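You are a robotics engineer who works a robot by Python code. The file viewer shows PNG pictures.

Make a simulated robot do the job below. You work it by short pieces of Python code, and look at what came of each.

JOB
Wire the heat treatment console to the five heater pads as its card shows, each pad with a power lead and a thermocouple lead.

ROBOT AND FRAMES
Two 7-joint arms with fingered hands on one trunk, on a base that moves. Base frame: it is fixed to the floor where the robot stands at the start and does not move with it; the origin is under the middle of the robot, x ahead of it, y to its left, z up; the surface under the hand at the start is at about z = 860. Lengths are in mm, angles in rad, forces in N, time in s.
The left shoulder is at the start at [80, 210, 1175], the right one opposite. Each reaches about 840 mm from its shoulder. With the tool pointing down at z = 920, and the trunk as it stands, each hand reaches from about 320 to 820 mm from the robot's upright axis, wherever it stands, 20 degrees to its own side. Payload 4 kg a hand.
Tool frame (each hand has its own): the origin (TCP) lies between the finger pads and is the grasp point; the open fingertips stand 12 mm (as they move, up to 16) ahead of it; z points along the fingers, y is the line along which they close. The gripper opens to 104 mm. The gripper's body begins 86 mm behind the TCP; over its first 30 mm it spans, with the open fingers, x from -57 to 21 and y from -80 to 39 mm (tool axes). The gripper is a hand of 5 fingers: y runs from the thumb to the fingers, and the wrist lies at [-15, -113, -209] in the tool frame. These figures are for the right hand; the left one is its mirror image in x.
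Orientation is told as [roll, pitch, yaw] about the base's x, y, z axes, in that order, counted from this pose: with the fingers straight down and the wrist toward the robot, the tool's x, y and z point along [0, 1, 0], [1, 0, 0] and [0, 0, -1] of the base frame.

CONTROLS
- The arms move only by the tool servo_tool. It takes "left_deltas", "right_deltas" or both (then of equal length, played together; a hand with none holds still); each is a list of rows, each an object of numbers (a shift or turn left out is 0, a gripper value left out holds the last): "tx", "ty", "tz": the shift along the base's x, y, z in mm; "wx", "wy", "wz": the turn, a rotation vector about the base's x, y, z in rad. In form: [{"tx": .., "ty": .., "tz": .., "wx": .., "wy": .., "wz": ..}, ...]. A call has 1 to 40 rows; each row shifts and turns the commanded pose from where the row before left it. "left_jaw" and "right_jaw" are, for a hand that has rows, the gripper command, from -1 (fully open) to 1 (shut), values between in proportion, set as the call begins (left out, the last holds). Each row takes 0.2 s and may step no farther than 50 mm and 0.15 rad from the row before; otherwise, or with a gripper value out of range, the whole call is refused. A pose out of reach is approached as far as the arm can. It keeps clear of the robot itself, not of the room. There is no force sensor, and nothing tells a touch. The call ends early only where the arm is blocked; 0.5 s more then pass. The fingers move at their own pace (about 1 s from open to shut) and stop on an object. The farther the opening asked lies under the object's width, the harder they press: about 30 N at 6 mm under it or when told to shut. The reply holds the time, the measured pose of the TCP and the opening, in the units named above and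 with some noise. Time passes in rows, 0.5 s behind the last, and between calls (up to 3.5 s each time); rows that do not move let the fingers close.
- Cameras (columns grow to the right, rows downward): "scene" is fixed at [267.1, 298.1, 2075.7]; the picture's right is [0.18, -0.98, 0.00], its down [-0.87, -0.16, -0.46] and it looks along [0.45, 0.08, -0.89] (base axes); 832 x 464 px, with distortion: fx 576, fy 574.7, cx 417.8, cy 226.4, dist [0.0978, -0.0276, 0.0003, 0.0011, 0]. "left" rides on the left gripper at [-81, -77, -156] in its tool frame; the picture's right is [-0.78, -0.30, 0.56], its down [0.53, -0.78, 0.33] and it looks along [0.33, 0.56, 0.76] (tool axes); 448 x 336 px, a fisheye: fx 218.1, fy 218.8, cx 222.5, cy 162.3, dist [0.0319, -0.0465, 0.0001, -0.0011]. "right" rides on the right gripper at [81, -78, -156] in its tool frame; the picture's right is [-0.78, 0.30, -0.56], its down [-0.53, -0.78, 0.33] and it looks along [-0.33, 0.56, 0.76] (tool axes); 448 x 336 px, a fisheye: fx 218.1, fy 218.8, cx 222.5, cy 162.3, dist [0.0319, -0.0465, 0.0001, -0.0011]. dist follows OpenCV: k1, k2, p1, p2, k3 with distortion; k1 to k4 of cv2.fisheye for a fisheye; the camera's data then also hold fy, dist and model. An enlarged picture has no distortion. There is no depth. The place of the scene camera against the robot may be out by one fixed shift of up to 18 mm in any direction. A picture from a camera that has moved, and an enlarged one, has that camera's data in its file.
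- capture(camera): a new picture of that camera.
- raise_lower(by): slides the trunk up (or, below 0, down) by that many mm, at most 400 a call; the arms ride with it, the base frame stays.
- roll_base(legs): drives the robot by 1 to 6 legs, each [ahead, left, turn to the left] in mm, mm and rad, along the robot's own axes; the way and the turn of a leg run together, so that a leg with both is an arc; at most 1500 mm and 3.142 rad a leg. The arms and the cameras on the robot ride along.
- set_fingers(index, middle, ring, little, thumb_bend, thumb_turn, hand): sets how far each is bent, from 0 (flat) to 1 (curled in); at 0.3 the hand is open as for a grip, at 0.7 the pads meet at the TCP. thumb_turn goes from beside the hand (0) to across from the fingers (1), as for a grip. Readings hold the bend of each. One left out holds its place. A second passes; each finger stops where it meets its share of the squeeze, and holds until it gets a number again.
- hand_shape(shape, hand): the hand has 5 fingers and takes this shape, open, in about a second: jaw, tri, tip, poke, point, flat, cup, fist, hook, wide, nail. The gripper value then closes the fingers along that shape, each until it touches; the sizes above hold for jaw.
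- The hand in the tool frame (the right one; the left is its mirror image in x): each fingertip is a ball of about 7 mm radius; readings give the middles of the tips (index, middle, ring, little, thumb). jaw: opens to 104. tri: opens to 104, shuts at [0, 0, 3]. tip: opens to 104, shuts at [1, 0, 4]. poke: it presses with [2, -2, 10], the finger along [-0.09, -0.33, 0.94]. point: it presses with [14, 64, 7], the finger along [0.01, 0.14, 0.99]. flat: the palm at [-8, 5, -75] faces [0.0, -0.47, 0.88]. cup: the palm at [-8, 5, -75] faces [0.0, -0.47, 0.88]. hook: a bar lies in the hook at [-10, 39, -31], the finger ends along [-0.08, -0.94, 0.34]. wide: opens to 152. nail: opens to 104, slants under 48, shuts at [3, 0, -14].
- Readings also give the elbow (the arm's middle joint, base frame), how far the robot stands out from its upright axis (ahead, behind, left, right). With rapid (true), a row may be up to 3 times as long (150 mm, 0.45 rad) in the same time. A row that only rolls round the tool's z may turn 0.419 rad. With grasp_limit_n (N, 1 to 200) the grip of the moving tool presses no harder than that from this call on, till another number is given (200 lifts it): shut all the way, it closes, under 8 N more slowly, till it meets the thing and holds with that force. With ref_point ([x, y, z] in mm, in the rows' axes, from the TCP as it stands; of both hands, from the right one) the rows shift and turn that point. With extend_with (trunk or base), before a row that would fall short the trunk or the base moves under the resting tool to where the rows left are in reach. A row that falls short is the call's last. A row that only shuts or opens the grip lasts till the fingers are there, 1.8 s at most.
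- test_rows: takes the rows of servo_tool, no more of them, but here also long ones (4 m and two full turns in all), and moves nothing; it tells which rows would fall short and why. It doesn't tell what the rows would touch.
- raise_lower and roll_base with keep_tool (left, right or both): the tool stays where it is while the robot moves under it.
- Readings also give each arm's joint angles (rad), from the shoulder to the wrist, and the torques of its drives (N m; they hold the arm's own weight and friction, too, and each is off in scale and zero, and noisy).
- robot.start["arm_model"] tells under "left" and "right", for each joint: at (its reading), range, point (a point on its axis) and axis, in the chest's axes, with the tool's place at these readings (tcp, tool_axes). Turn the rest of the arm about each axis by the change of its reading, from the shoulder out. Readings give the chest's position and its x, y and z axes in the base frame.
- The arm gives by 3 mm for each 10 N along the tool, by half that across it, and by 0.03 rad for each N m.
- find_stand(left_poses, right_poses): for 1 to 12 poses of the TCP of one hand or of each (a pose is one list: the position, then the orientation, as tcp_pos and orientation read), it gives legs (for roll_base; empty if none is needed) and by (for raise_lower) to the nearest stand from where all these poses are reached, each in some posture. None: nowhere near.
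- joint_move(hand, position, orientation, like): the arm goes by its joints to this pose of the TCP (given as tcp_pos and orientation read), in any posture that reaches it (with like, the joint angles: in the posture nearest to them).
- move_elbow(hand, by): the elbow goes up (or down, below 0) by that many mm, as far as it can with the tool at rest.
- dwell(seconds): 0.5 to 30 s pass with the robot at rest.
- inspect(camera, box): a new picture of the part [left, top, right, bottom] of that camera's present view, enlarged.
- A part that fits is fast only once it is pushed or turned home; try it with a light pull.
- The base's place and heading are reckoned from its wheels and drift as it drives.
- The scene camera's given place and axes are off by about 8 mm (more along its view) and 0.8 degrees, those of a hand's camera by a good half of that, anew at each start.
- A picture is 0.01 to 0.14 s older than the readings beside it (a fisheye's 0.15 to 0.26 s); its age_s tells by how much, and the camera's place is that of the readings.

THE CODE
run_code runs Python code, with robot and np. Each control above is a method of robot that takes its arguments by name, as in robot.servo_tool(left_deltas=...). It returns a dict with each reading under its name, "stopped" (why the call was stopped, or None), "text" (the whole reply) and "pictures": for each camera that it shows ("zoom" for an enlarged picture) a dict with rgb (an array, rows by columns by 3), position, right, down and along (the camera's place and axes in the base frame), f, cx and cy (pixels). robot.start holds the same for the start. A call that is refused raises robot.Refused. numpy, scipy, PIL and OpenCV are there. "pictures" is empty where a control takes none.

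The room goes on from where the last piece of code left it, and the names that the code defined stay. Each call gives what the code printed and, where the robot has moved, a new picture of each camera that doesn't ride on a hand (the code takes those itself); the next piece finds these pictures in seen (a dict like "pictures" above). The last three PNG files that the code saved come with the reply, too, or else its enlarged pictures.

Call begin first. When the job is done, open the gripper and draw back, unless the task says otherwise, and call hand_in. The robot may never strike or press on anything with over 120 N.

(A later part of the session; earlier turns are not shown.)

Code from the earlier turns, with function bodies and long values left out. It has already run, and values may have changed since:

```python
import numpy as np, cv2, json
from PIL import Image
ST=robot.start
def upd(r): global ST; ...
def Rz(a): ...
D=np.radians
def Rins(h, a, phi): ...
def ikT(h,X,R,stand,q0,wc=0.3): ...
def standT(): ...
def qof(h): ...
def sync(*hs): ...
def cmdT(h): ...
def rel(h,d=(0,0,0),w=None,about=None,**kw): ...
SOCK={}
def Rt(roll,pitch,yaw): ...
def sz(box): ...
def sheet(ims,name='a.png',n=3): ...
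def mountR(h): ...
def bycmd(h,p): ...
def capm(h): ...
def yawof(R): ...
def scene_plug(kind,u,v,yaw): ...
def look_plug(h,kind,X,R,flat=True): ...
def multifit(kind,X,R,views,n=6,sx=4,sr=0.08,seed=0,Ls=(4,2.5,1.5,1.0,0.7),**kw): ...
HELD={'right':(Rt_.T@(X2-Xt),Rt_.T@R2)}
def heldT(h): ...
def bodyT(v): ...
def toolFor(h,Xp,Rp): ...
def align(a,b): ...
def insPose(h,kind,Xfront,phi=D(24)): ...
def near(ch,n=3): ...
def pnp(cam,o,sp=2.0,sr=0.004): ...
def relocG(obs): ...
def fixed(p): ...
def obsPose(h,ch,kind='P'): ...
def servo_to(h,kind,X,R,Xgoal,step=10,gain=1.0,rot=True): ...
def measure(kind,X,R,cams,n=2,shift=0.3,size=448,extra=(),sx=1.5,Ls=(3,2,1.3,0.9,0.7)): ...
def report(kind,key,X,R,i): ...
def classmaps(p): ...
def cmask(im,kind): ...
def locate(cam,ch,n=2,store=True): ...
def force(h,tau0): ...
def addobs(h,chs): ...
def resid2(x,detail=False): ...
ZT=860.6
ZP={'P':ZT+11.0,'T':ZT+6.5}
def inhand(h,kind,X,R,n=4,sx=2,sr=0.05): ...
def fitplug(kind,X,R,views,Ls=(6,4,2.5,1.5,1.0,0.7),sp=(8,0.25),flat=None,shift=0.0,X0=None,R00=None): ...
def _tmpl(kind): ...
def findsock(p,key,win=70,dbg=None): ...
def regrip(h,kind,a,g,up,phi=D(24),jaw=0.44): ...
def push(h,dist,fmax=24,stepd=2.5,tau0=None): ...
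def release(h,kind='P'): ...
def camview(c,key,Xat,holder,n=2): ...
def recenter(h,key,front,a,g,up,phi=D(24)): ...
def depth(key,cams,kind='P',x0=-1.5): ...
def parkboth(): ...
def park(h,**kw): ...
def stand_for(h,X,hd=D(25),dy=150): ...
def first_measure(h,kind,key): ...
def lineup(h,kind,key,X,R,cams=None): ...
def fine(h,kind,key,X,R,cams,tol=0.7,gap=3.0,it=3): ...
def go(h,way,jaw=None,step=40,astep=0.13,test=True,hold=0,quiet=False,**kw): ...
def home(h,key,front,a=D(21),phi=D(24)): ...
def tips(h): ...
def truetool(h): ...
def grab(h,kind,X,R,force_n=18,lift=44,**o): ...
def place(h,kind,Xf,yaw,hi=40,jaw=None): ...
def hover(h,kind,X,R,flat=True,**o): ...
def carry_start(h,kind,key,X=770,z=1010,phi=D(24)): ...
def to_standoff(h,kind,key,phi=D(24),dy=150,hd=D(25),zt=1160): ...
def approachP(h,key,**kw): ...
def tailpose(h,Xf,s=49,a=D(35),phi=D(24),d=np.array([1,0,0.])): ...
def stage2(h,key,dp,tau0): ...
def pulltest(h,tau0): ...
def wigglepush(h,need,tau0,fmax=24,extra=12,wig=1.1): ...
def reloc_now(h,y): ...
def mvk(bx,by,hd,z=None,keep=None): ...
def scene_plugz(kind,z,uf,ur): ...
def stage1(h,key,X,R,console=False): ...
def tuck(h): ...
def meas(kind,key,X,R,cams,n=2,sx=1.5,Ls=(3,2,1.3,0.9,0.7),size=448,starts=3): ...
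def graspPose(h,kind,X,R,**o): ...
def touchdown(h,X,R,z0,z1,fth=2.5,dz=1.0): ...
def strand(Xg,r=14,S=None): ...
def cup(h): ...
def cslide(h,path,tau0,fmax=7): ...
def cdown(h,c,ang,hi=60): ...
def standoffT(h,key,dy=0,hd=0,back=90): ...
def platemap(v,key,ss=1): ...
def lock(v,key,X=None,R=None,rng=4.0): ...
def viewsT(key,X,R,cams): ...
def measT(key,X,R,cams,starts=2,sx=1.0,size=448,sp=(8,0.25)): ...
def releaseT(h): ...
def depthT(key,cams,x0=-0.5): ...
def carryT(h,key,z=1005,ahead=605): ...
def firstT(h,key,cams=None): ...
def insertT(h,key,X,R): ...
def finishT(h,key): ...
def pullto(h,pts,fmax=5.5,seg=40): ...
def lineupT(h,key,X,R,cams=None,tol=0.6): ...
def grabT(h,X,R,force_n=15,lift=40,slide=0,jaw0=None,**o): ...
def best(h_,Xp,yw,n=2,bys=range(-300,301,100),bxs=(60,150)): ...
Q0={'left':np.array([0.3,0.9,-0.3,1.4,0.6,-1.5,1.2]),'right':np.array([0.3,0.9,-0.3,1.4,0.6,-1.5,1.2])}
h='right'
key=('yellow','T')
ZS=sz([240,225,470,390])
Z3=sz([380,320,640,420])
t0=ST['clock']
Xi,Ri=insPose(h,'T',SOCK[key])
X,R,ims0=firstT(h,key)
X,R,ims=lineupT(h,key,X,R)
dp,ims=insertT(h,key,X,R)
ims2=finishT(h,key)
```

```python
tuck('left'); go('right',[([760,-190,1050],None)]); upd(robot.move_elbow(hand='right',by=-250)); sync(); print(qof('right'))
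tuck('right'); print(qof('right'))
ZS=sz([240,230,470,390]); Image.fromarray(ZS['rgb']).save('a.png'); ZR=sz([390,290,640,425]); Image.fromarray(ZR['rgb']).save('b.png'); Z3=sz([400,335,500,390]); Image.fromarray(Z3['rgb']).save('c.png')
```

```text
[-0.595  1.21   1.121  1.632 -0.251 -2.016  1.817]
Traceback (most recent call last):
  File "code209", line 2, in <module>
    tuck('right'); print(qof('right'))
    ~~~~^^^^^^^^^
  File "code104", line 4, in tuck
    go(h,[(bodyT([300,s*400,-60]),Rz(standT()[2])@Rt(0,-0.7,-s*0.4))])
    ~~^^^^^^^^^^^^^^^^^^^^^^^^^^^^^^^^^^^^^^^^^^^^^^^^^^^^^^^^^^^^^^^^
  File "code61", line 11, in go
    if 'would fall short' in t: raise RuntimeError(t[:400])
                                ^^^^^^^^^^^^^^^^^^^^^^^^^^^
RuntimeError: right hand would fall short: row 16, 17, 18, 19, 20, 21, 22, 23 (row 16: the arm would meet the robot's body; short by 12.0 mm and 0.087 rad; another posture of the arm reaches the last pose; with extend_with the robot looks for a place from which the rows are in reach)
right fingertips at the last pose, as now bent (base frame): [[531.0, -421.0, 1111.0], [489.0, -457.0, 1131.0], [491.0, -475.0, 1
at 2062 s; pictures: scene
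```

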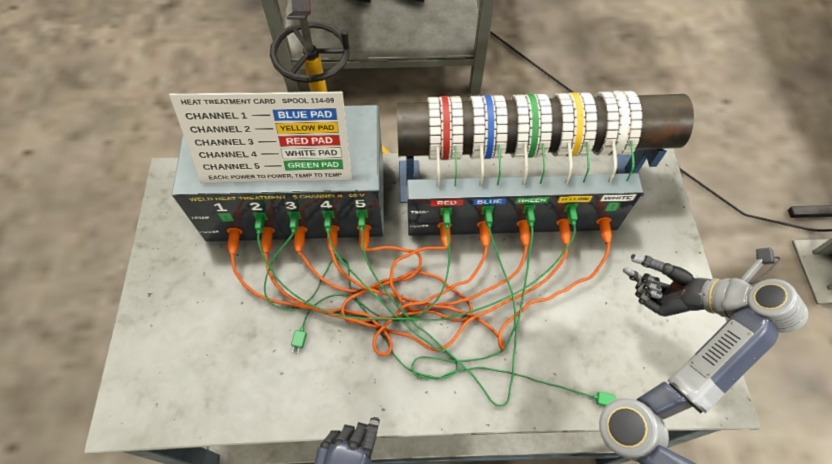

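```python
go('right',[([730,-350,1060],Rt(0,-0.7,0.4))],step=25,astep=0.1); print(qof('right'),ST['right_elbow'])
upd(robot.move_elbow(hand='right',by=-200)); sync(); print(qof('right'),ST['right_elbow'])
tuck('right'); print(qof('right'))
ZS=sz([240,230,470,390]); Image.fromarray(ZS['rgb']).save('a.png'); ZR=sz([390,290,640,425]); Image.fromarray(ZR['rgb']).save('b.png'); Z3=sz([400,335,500,390]); Image.fromarray(Z3['rgb']).save('c.png')
```

```text
[ 0.026  0.665  0.588  1.897  0.686 -1.559 -0.709] [434.6, -245.1, 914.2]
[ 0.358  0.586  0.168  1.897  0.822 -1.415 -0.555] [414.0, -301.9, 897.8]
[ 1.347  0.675  0.168  1.974  1.702 -2.005 -0.492]
at 2072 s; pictures: scene, a.png, b.png, c.png
```

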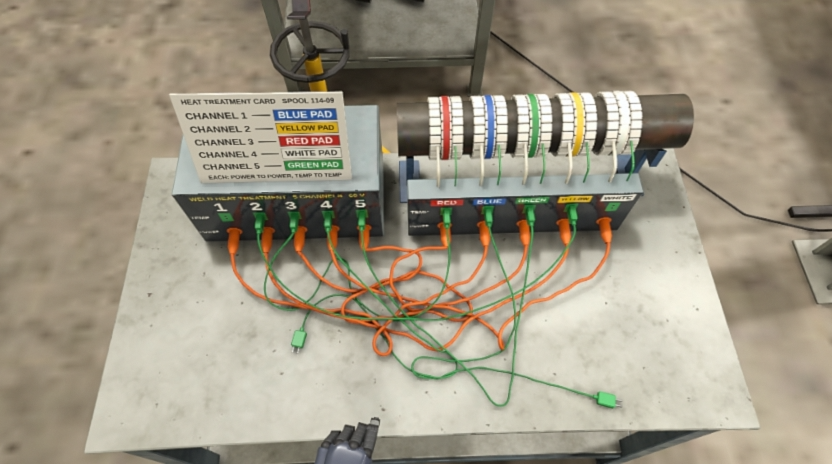

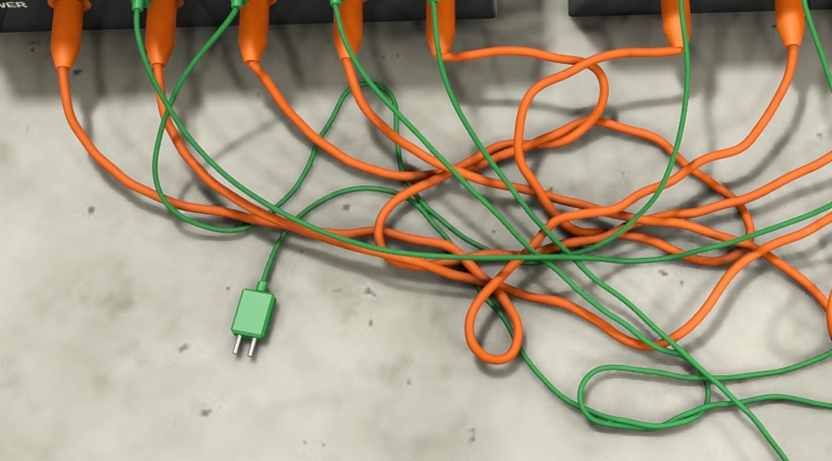

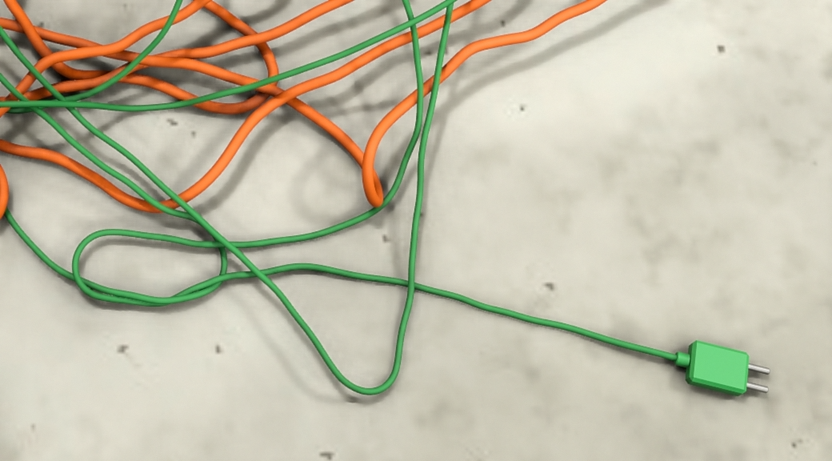

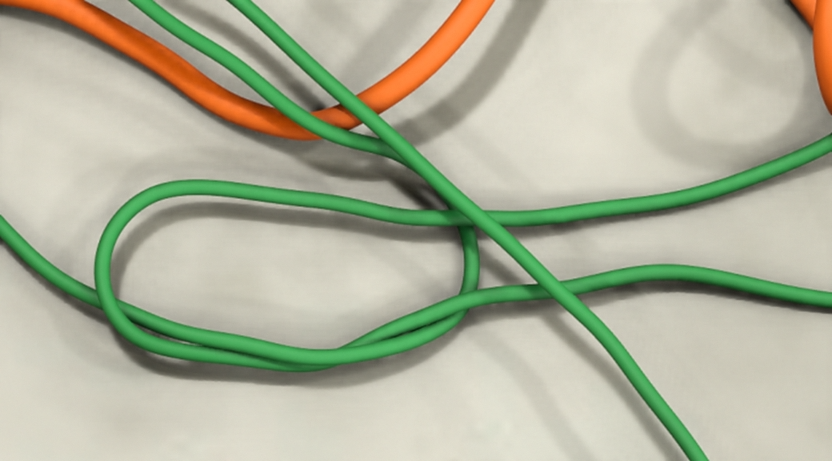

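```python
X,R,im0=scene_plugz('T',ZS,(249,333),(259,293)); h='right'
Xg,Rg=graspPose(h,'T',X,R); res=[]
for by in range(100,501,100):
    for hd in (0,20,35,50):
        for bx in (100,150):
            st=(bx,by,D(hd),1160); r=[ikT(h,Xg+[0,0,dz],Rg,st,Q0[h]) for dz in (0,110)]
            if max(t[1] for t in r)<1: res.append((round(float(min(t[2] for t in r)),2),bx,by,hd,r[0][3].round(0).tolist()))
res.sort(reverse=True); print(res[:8]); sheet([im0])
```

```text
scene plug [675.901 474.168 867.09 ] 167.26762975039864 [(89, 154)]
[(0.58, 150, 100, 50, [597.0, 111.0, 994.0]), (0.55, 150, 200, 50, [599.0, 114.0, 974.0]), (0.54, 150, 200, 35, [583.0, 125.0, 998.0]), (0.51, 150, 300, 35, [579.0, 131.0, 988.0]), (0.48, 150, 300, 50, [580.0, 134.0, 972.0]), (0.48, 100, 200, 50, [565.0, 145.0, 999.0]), (0.47, 150, 300, 20, [556.0, 155.0, 1012.0]), (0.43, 150, 400, 35, [559.0, 154.0, 996.0])]
at 2072 s; pictures: a.png
```

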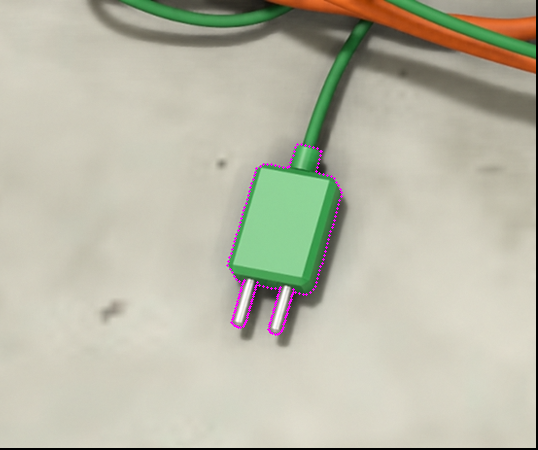

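```python
Xp,Rp_=X,R
mvk(120,300,0,1160); mvk(120,300,D(25),1160)
_,Rm=graspPose(h,'T',Xp,Rz(D(130)),a=D(12)); go(h,[([640,400,1040],Rm)],step=25,astep=0.1); print(qof(h))
X,R,im1=hover(h,'T',Xp,Rp_,a=D(12),up=4.2); print(qof(h)); im2=grabT(h,X,R,lift=6,force_n=20,a=D(12),up=4.2); sheet([im1,im2])
```

```text
stand [ 122.283  306.223   -0.004 1162.   ]
stand [ 119.246  303.095    0.437 1160.8  ]
[ 0.607  1.133 -0.777  1.78   0.976 -1.717  0.529]
hover [ 3.853 -2.779  0.193] 0.1 [(75, 150)]
hover2 [ 1.122 -1.468 -0.113] [(81, 150)] at [680.876 469.921 867.17 ] [-0.977  0.213  0.   ]
[ 0.412  1.049 -0.812  1.091  1.216 -1.405 -0.469]
down [-0.707  1.251  0.531] [-0.523 -0.058  0.342]
w 22.8 [[0.0, 17.3, 4.8], [-8.0, -3.5, -58.2], [0.4, -17.4, 2.9]] [-0.086 -1.24   1.565]
tips [[0.0, 15.6, 3.3], [-8.2, -3.6, -59.0], [-0.5, -18.8, 2.3]]
in hand [19.3  0.4  8.2] dir [0.987 0.001 0.159] tilt 9.1 moved [-0.3  1.3  0.2] [(56, 148)] w 21.1
pinch centre in plug frame [-20.2   1.9   2.3] roll -0.5
at 2094 s; pictures: scene, a.png
```

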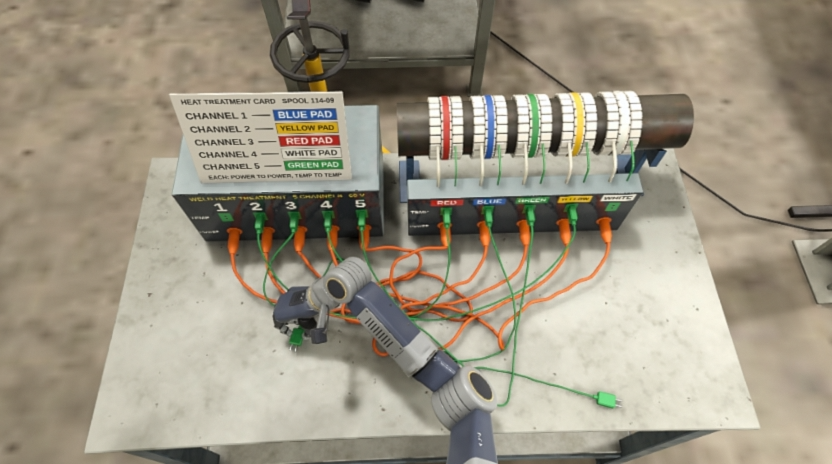

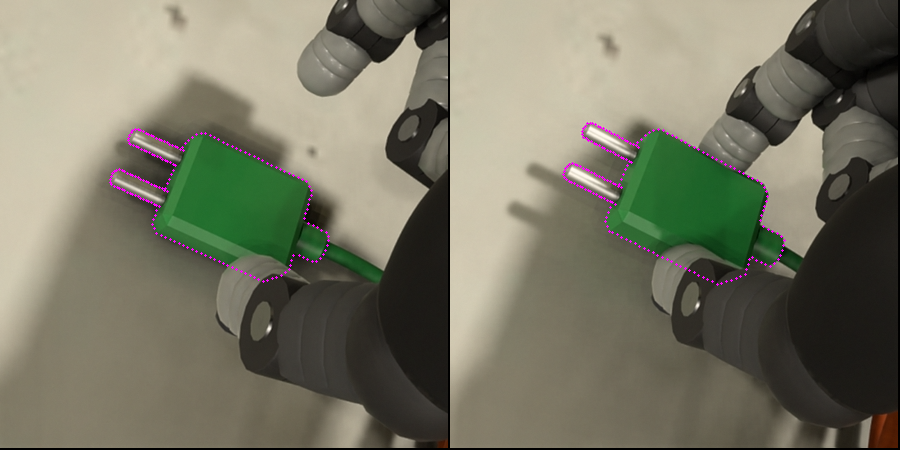

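```python
pullto(h,[[625,510,890]])
_,Rm=graspPose(h,'T',X,Rz(D(125)),a=D(12)); go(h,[([600,540,890],Rm)],step=10,astep=0.08)
mvk(30,430,D(10),1160,keep='right'); print(cmdT(h)[0],qof(h))
_,Rm=graspPose(h,'T',X,Rz(D(105)),a=D(12)); go(h,[([560,570,895],Rm)],step=10,astep=0.08)
im=inhand(h,'T',*heldT(h),n=4); ZS=sz([220,240,480,410]); sheet([ZS['rgb'],im],n=2)
```

```text
pulled [[-1.0, 0.0, -0.0], [1.0, -0.0, -2.0], [-1.0, 1.0, -0.0]]
stand [  33.71   428.813    0.182 1160.6  ]
[598.287 541.467 889.9  ] [ 0.237  0.932 -0.902  1.356  0.723 -1.267  0.367]
in hand [19.5  0.9  8.8] dir [0.986 0.014 0.169] tilt 9.7 moved [ 0.5  0.4 -0.5] [(54, 147)] w 20.8
at 2109 s; pictures: scene, a.png
```

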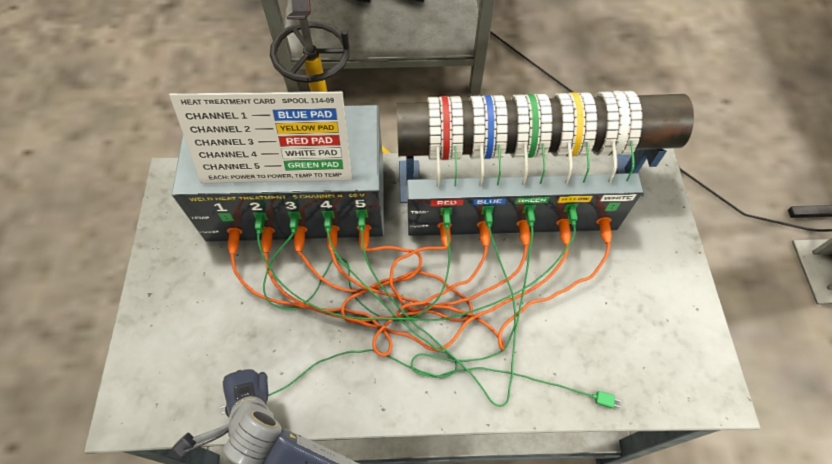

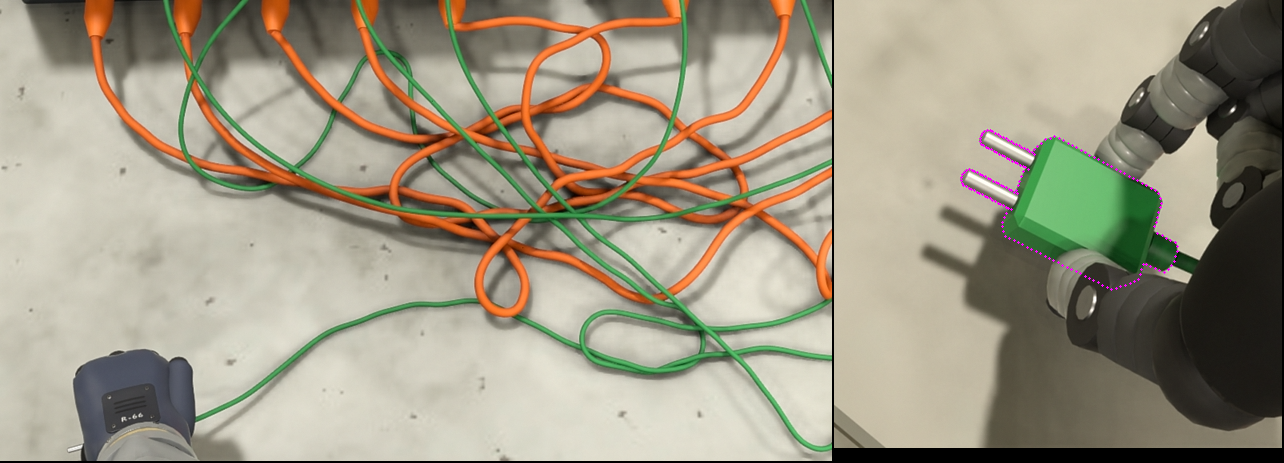

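```python
def relevel(h,xy,yaw,a=D(39),sq=24):
    Rg=Rz(yaw)@Rins(h,a,0)
    go(h,[([xy[0],xy[1],ZT+38],Rg)],step=12,astep=0.08); go(h,[([xy[0],xy[1],ZT+28],Rg)],step=8,grasp_limit_n=8); tau0=np.array(ST[h+'_joint torques'])
    for z in (22,17,13,11,9.8):
        go(h,[([xy[0],xy[1],ZT+z],Rg)],step=3,test=False); F=force(h,tau0)
        if F[2]<-3.5: break
    print('down to',z,F); rel(h,hold=2,grasp_limit_n=sq,test=False); rel(h,(0,0,25),step=8,hold=1)
    im=inhand(h,'T',np.array([xy[0],xy[1],ZP['T']+25])+Rz(yaw)[:,0]*20,Rz(yaw),n=8,sr=0.12); tp=np.array(tips(h)); print('pinch',(HELD[h][1].T@((tp[0]+tp[2])/2-HELD[h][0])).round(1)); return im
im=relevel(h,(555,575),D(105)); print(qof(h))
pullto(h,[[520,615,905]])
ZS=sz([220,260,480,430]); sheet([ZS['rgb'],im],n=2)
```

```text
down to 9.8 [ 0.241  0.046 -2.677]
in hand [15.5  0.4 15.4] dir [ 0.842 -0.078  0.534] tilt 32.3 moved [-0.1  1.8  1. ] [(49, 147)] w 17.5
pinch [-20.    2.    1.6]
[ 0.274  0.628 -0.812  1.581  0.607 -1.105  0.796]
pulled [[0.0, 2.0, 0.0], [-0.0, -0.0, -2.0]]
at 2119 s; pictures: scene, a.png
```

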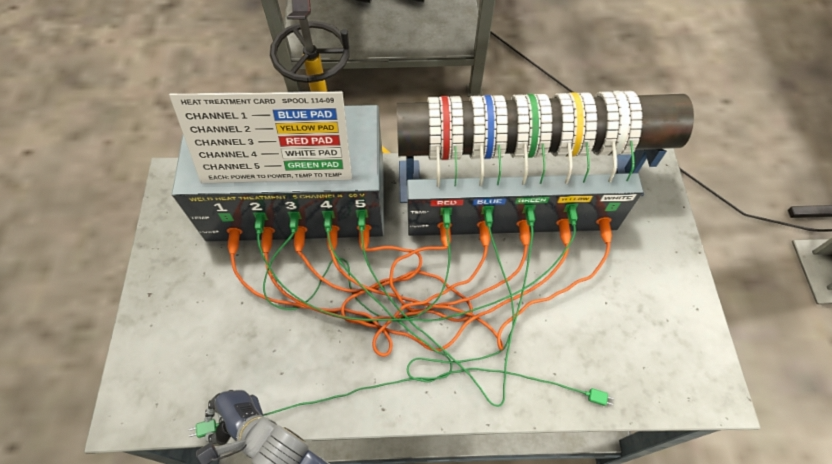

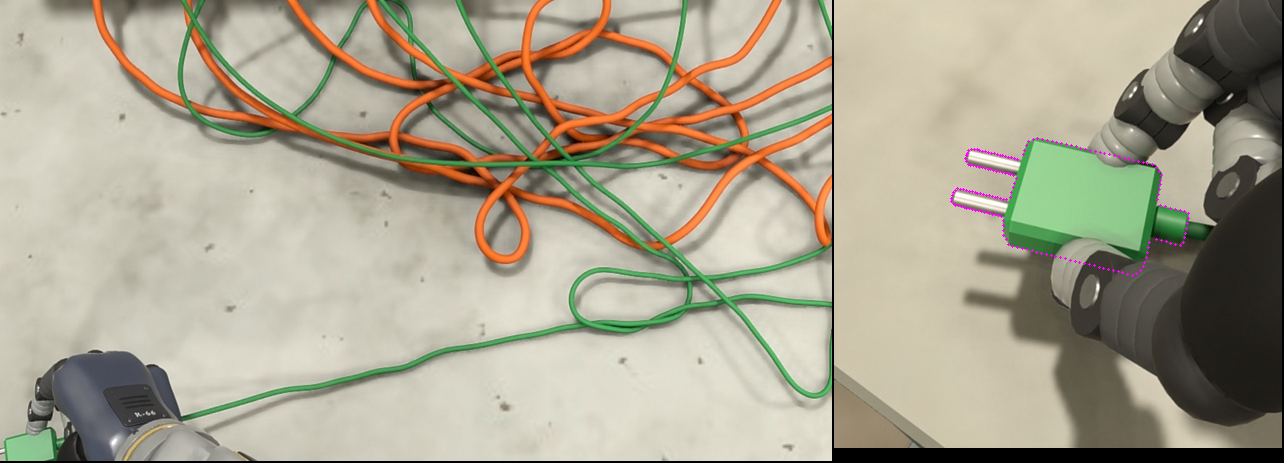

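```python
key=('white','T')
go(h,[([560,520,980],None)],step=15); mvk(0,460,0,1160,keep='right')
Xi,Ri=insPose(h,'T',SOCK[key]); go(h,[([590,440,1040],Ri)],step=15,astep=0.1); print(cmdT(h)[0],qof(h),standT()); inhand(h,'T',*heldT(h),n=3)
tau0=np.array(ST[h+'_joint torques']); ims=[]
mvk(-20,300,0); mvk(-20,300,0,1280); print(cmdT(h)[0],force(h,tau0))
mvk(0,20,0); print(cmdT(h)[0],force(h,tau0)); ims.append(sz([340,260,660,430])['rgb'])
mvk(*standT()[:3],1220); mvk(60,-130,0); print(cmdT(h)[0],force(h,tau0)); ims.append(sz([340,260,660,430])['rgb'])
im=inhand(h,'T',*heldT(h),n=3); sheet(ims,n=1)
```

```text
stand [  -4.891  454.2     -0.002 1160.5  ]
[ 590.  440. 1040.] [ 0.101  0.82  -0.246  1.567  0.831 -1.658  2.676] (np.float64(-4.890717325269624), np.float64(454.20021435040195), np.float64(-0.0016655430898275259), 1161.9)
in hand [17.   1.9 15.5] dir [ 0.855 -0.005  0.519] tilt 31.3 moved [ 1.3 -0.8 -1.6] [(70, 148)] w 17.1
stand [ -19.865  297.712   -0.005 1161.3  ]
stand [ -19.865  297.712   -0.005 1279.2  ]
[ 574.727  282.822 1159.5  ] [-1.283 -0.634  0.573]
stand [  -1.023   19.53    -0.007 1278.6  ]
[ 596.779    6.031 1159.2  ] [-1.732 -0.39  -0.158]
stand [  -1.023   19.53    -0.007 1223.4  ]
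stand [  64.006 -126.975   -0.012 1222.7  ]
[ 657.689 -145.679 1100.4  ] [-1.763 -1.023  1.048]
in hand [17.1  1.1 15.6] dir [ 0.854 -0.022  0.52 ] tilt 31.3 moved [0.2 0.1 0.8] [(81, 148)] w 16.3
at 2144 s; pictures: scene, a.png
```

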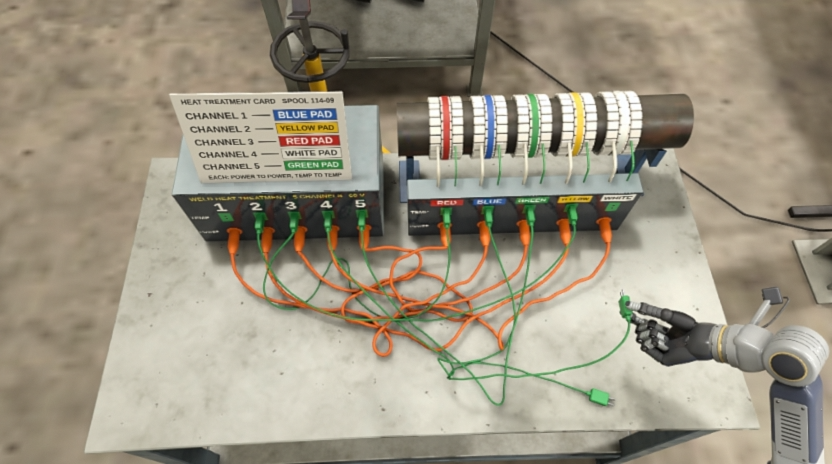

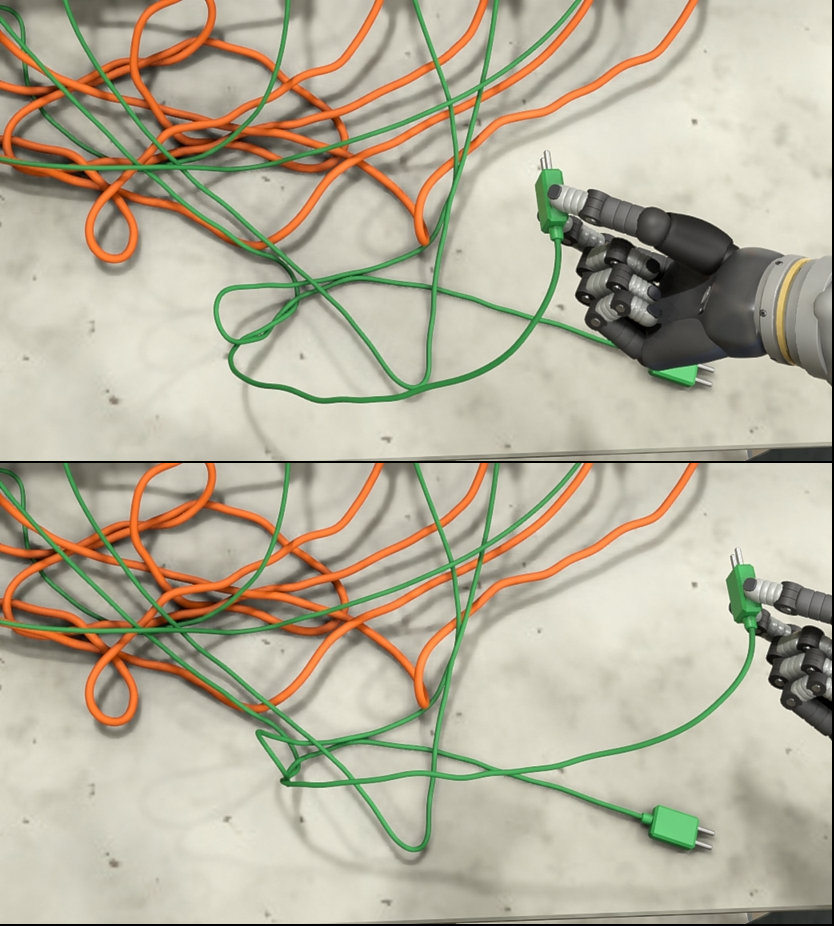

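```python
mvk(*standT()[:3],1160); mvk(160,-200,0,1160); print(cmdT(h)[0],force(h,tau0)); inhand(h,'T',*heldT(h),n=3)
standoffT(h,key); X,R,ims0=firstT(h,key); X,R,ims=lineupT(h,key,X,R); sheet(ims0+ims)
```

```text
stand [  64.006 -126.975   -0.012 1158.9  ]
stand [ 159.488 -195.1      0.01  1160.8  ]
[ 754.543 -211.061 1038.1  ] [-0.504 -0.056 -0.305]
in hand [17.7  1.4 15.1] dir [ 0.886 -0.029  0.462] tilt 27.5 moved [ 0.1 -0.7 -0.3] [(71, 151)] w 16.7
q [ 0.096  0.834 -0.176  1.187  0.965 -1.429  2.306]
reloc [-0.001  2.323 -0.564] [2, 2] cost 0.5
in hand [17.5  1.4 15.3] dir [ 0.871 -0.019  0.491] tilt 29.4 moved [-0.1  0.3 -0. ] [(62, 147)] w 16.7
tip-socket [-78.28   1.72  11.35] front [-92.27   1.21  11.56] yaw/pitch [ 2.1 -0.8] roll -5.8 [(60, 148), (83, 140), (57, 125)] sd [0.24 0.27 0.33] sh 0.56
   sig [('right', 0.5), ('left', 0.5), ('scene', 0.25)]
pinch in plug frame [-20.8   2.6   1.5]
tip-socket [-29.46  -0.94   1.85] front [-43.46  -1.07   1.82] yaw/pitch [0.5 0.1] roll -0.3 [(62, 147), (67, 126), (95, 118)] sd [0.32 0.31 0.45] sh 1.15
   sig [('right', 1.2), ('left', 0.5), ('scene', 0.25)]
F [ 0.274 -0.706  1.67 ]
camera at full depth X 910 z 1057
tip-socket [-5.99  1.57  1.4 ] front [-19.99   1.57   1.44] yaw/pitch [-0.  -0.2] roll 0.3 [(81, 147), (45, 116), (72, 107)] sd [0.12 0.14 0.12] sh 0.18
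   lock [('right', 0.15, ([-0.5, -1.1], 0.12)), ('left', 0.15, ([-0.1, 2.0], 0.06)), ('scene', 0.15, ([-1.0, 0.3], 0.09))] sh [[0.1, -0.1], [0.1, -0.2], [-0.1, -0.2]]
F [2.722 0.582 1.927]
tip-socket [-5.48  0.56  0.97] front [-19.48   0.63   0.97] yaw/pitch [-0.3 -0. ] roll 0.3 [(75, 148), (45, 117), (70, 107)] sd [0.12 0.14 0.11] sh 0.17
   lock [('right', 0.15, ([-0.3, -1.6], 0.12)), ('left', 0.15, ([0.4, 1.7], 0.06)), ('scene', 0.15, ([-1.1, 0.0], 0.09))] sh [[0.0, 0.0], [-0.1, 0.0], [0.2, 0.1]]
tip-socket [-4.23  0.78  0.92] front [-18.23   0.84   0.94] yaw/pitch [-0.2 -0.1] roll 0.2 [(72, 147), (42, 117), (66, 107)] sd [0.12 0.14 0.12] sh 0.21
   lock [('right', 0.15, ([0.0, -1.6], 0.13)), ('left', 0.15, ([0.3, 2.2], 0.06)), ('scene', 0.15, ([-0.7, 0.1], 0.09))] sh [[-0.1, -0.1], [0.1, -0.2], [-0.1, 0.1]]
tip-socket [-3.5   0.48 -0.77] front [-17.5    0.5   -0.77] yaw/pitch [-0.1  0. ] roll 0.3 [(75, 147), (45, 117), (65, 107)] sd [0.12 0.14 0.12] sh 0.12
   lock [('right', 0.15, ([-0.5, -1.2], 0.13)), ('left', 0.15, ([0.2, 1.1], 0.06)), ('scene', 0.15, ([-0.7, 0.0], 0.09))] sh [[0.1, 0.0], [-0.1, 0.0], [0.1, -0.0]]
at 2160 s; pictures: scene, a.png
```

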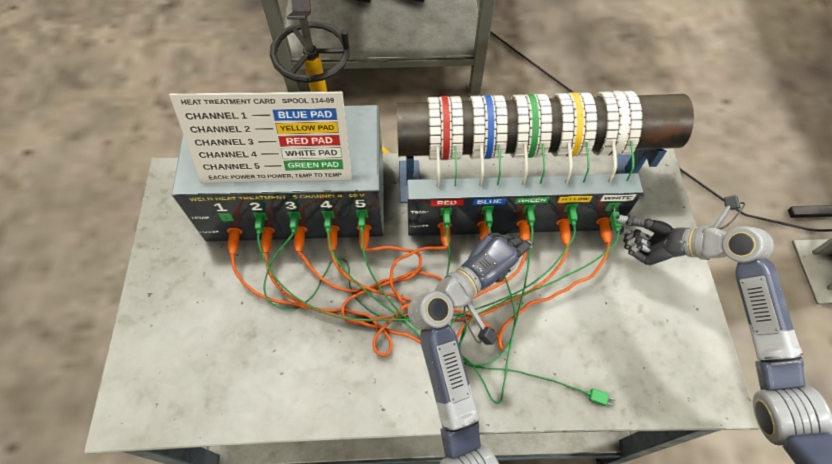

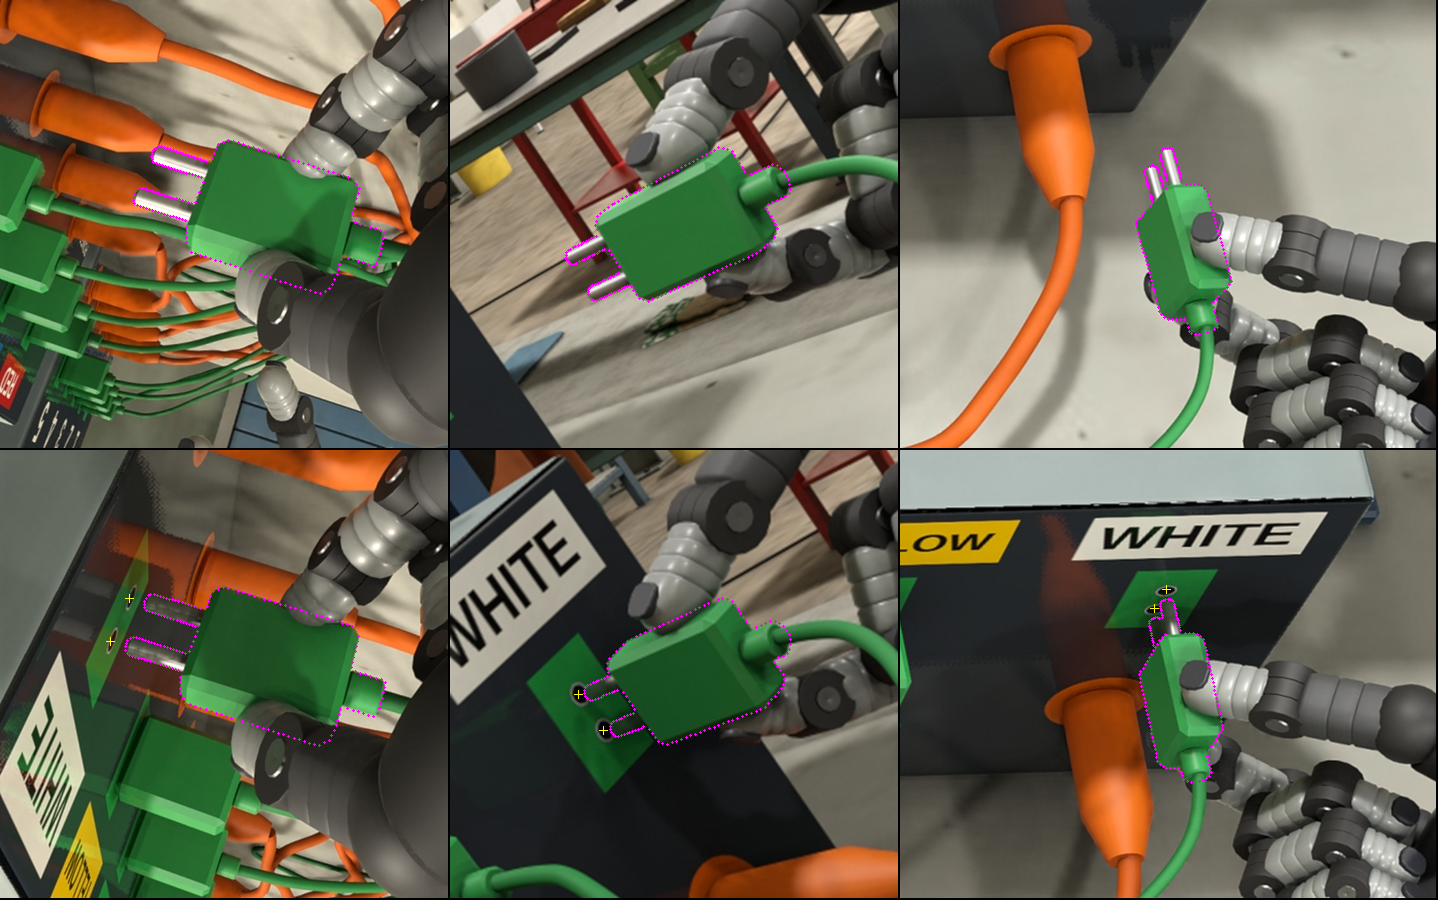

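```python
dp,ims=insertT(h,key,X,R); ims2=finishT(h,key); sheet(ims+ims2,'c.png'); tuck('left'); tuck('right')
ZR=sz([380,270,660,425]); Image.fromarray(ZR['rgb']).save('a.png'); Z3=sz([420,315,530,385]); Image.fromarray(Z3['rgb']).save('b.png')
```

```text
push 2.0:1.8/-0N 4.0:1.8/-1N 6.0:3.9/0N 8.0:6.8/2N 9.5:8.0/3N F [2.5 0.6 0.2] w 16.3
tip-socket [ 3.57 -0.07 -0.08] front [-10.43  -0.13  -0.16] yaw/pitch [0.3 0.4] roll -0.2 [(45, 150), (28, 118), (53, 108)] sd [0.16 0.18 0.18] sh 0.3
   lock [('right', 0.3, ([-1.2, -1.1], 0.16)), ('left', 0.15, ([-0.3, 2.0], 0.05)), ('scene', 0.15, ([-0.9, -0.3], 0.08))] sh [[0.3, -0.3], [-0.0, -0.1], [-0.1, -0.1]]
push 2.0:1.7/4N 4.0:3.9/3N 6.0:5.6/6N 8.0:5.5/8N F [8.5 2.1 1.3] w 16.1
tip-socket [ 8.76 -0.24 -0.39] front [-5.23 -0.02 -0.72] yaw/pitch [-0.9  1.4] roll -0.2 [(30, 121), (54, 106)] sd [0.22 0.21 0.29] sh 0.03
   lock [('left', 0.15, ([-0.5, 0.2], 0.07)), ('scene', 0.15, ([0.1, -0.9], 0.09))] sh [[-0.0, -0.0], [-0.0, 0.0]]
push 1.5:0.3/8N 3.0:4.5/7N 4.5:4.8/8N 6.0:5.0/10N 7.5:5.5/12N 9.0:6.3/16N 10.5:6.3/19N F [19.2  3.   0.6] w 15.9
[[-0.2, 15.4, 3.6], [-8.3, -2.2, -59.4], [-1.6, -15.1, 2.1]]
tip-socket [14.06 -0.38 -0.92] front [ 0.07 -0.27 -0.66] yaw/pitch [-0.5 -1.1] roll -0.8 [(28, 118), (42, 116)] sd [0.22 0.24 0.38] sh 0.05
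   lock [('left', 0.15, ([-0.2, 1.0], 0.07)), ('scene', 0.15, ([-0.1, -0.9], 0.09))] sh [[-0.0, -0.0], [0.0, 0.0]]
pull 5.0/5N 8.7/-4N
tip-socket [13.8   0.07 -0.25] front [-0.2   0.17 -0.04] yaw/pitch [-0.4 -0.9] roll -0.8 [(59, 142), (47, 118), (49, 116)] sd [0.13 0.15 0.14] sh 0.09
   lock [('right', 0.15, ([-0.3, -0.6], 0.12)), ('left', 0.15, ([-0.3, 0.7], 0.05)), ('scene', 0.15, ([-0.4, -0.5], 0.07))] sh [[-0.1, 0.0], [0.0, -0.0], [0.0, 0.1]]
at 2191 s; pictures: scene, c.png, a.png, b.png
```

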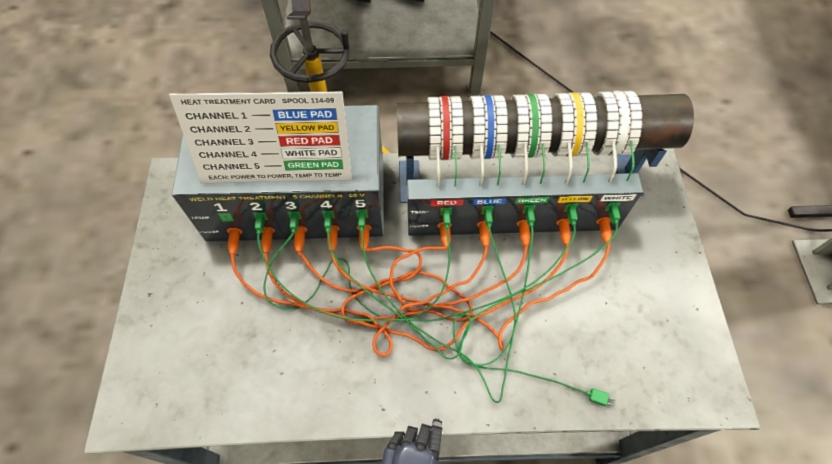

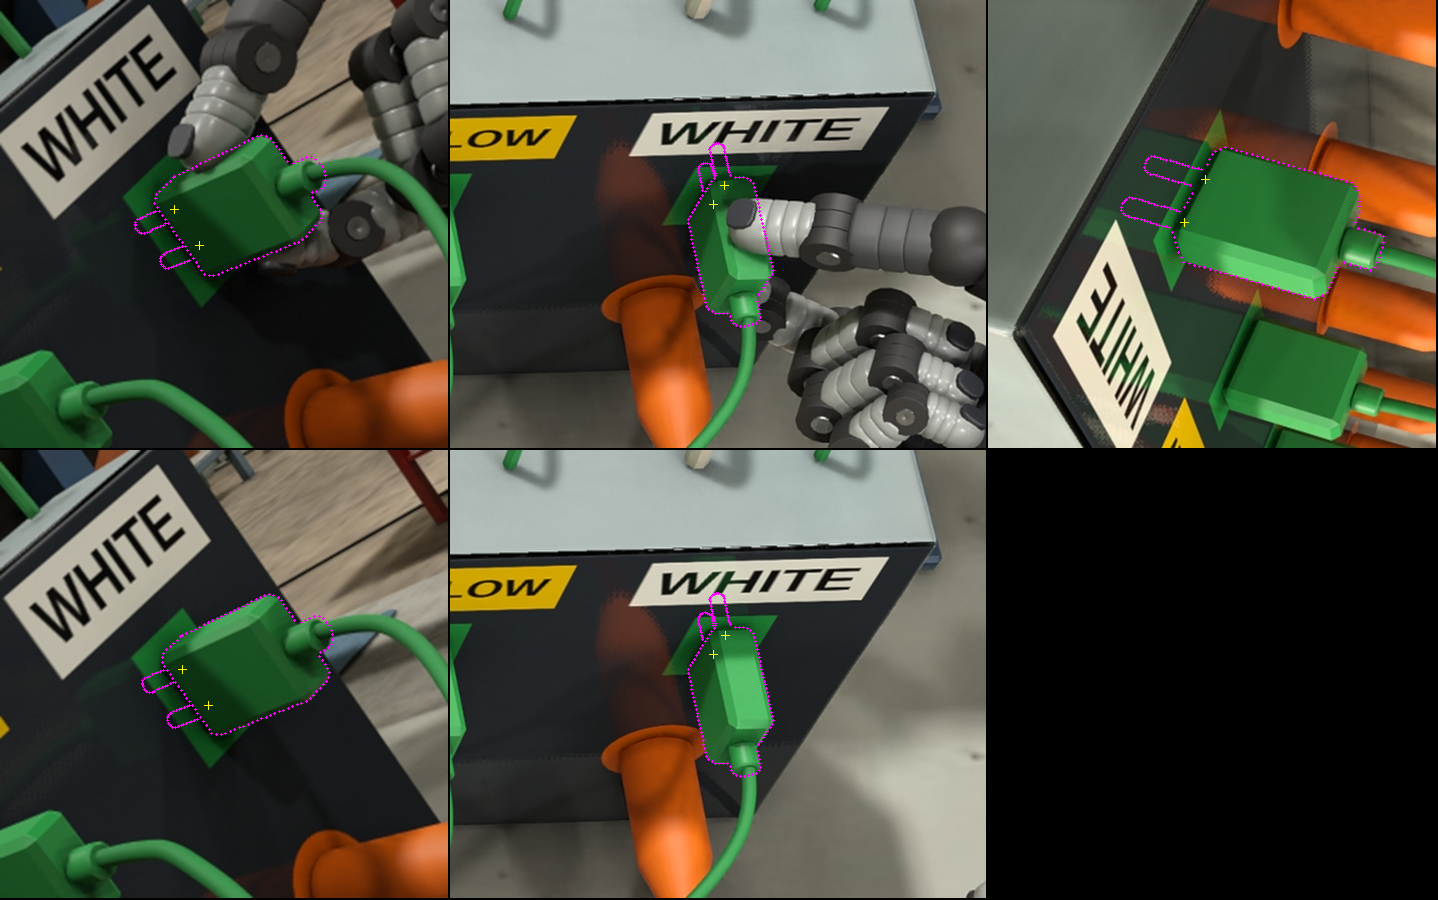

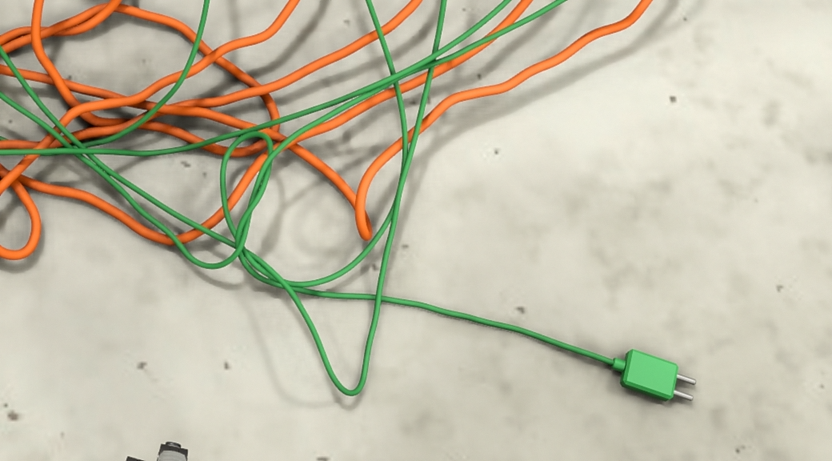

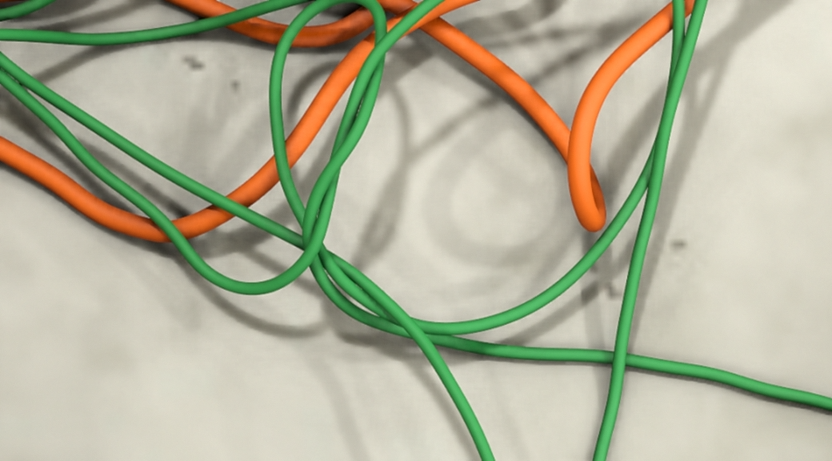

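```python
X,R,im0=scene_plugz('T',ZR,(676,381),(627,367)); h='left'
mvk(30,-200,0,1160)
X,R,im1=hover(h,'T',X,R,a=D(38)); im2=grabT(h,X,R,lift=12,force_n=24,a=D(38)); sheet([im0,im1,im2])
```

```text
scene plug [ 548.448 -155.873  867.101] -111.27243500228826 [(68, 150)]
stand [  35.595 -199.885   -0.003 1160.2  ]
hover [ 4.379 -0.885 -0.032] -0.6 [(37, 148)]
hover2 [-2.165  1.019 -0.059] [(46, 146)] at [ 550.662 -155.738  867.01 ] [-0.371 -0.929  0.   ]
down [2.974 1.88  1.595] [-0.143  0.976 -5.971]
w 18.8 [[-0.9, 16.2, 3.7], [7.9, -3.7, -52.9], [-1.0, -18.5, 3.5]] [-0.444  0.527 -2.197]
tips [[-1.4, 13.0, 3.7], [7.7, -2.7, -59.3], [-0.9, -15.5, 3.1]]
in hand [-12.6   0.3  16.3] dir [-0.827  0.007  0.563] tilt 34.2 moved [ 1.  -0.4  0. ] [(44, 146)] w 17.0
pinch centre in plug frame [-16.7  -1.4   4.2] roll 0.3
at 2206 s; pictures: scene, a.png
```

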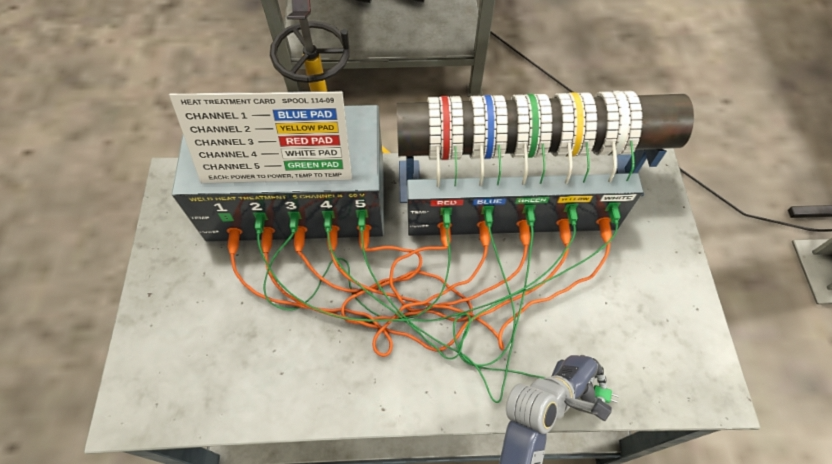

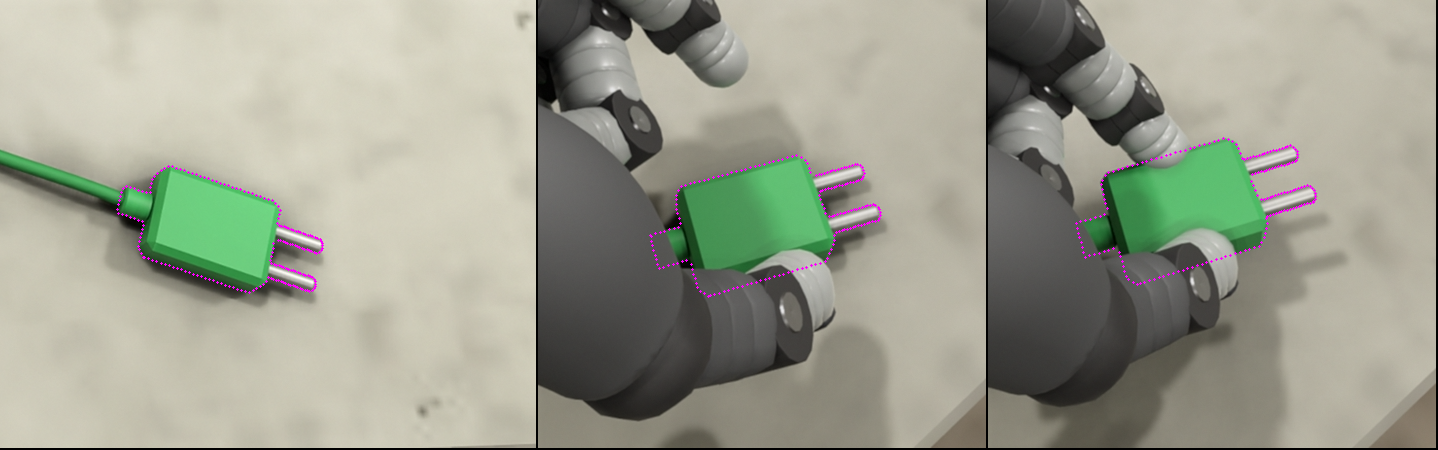

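```python
tau0=np.array(ST[h+'_joint torques']); ims=[]
for bx,by in ((-110,-150),(-180,0),(-160,170)):
    mvk(bx,by,0); print(cmdT(h)[0],force(h,tau0)); ims.append(sz([360,290,600,462])['rgb'])
im=inhand(h,'T',*heldT(h),n=3); sheet(ims+[im],n=2)
```

```text
stand [-102.35  -151.964   -0.005 1160.8  ]
[419.04  -84.409 893.1  ] [-0.907  0.119  0.527]
stand [-181.997   -0.839   -0.003 1161.2  ]
[344.928  65.083 893.9  ] [-1.214  0.647  0.365]
stand [-158.471  171.061   -0.009 1159.9  ]
[368.284 233.375 894.3  ] [-0.803  0.161  0.461]
in hand [-12.4   0.1  16.1] dir [-0.825 -0.042  0.564] tilt 34.3 moved [-0.   0.3 -0. ] [(48, 147)] w 16.1
at 2215 s; pictures: scene, a.png
```

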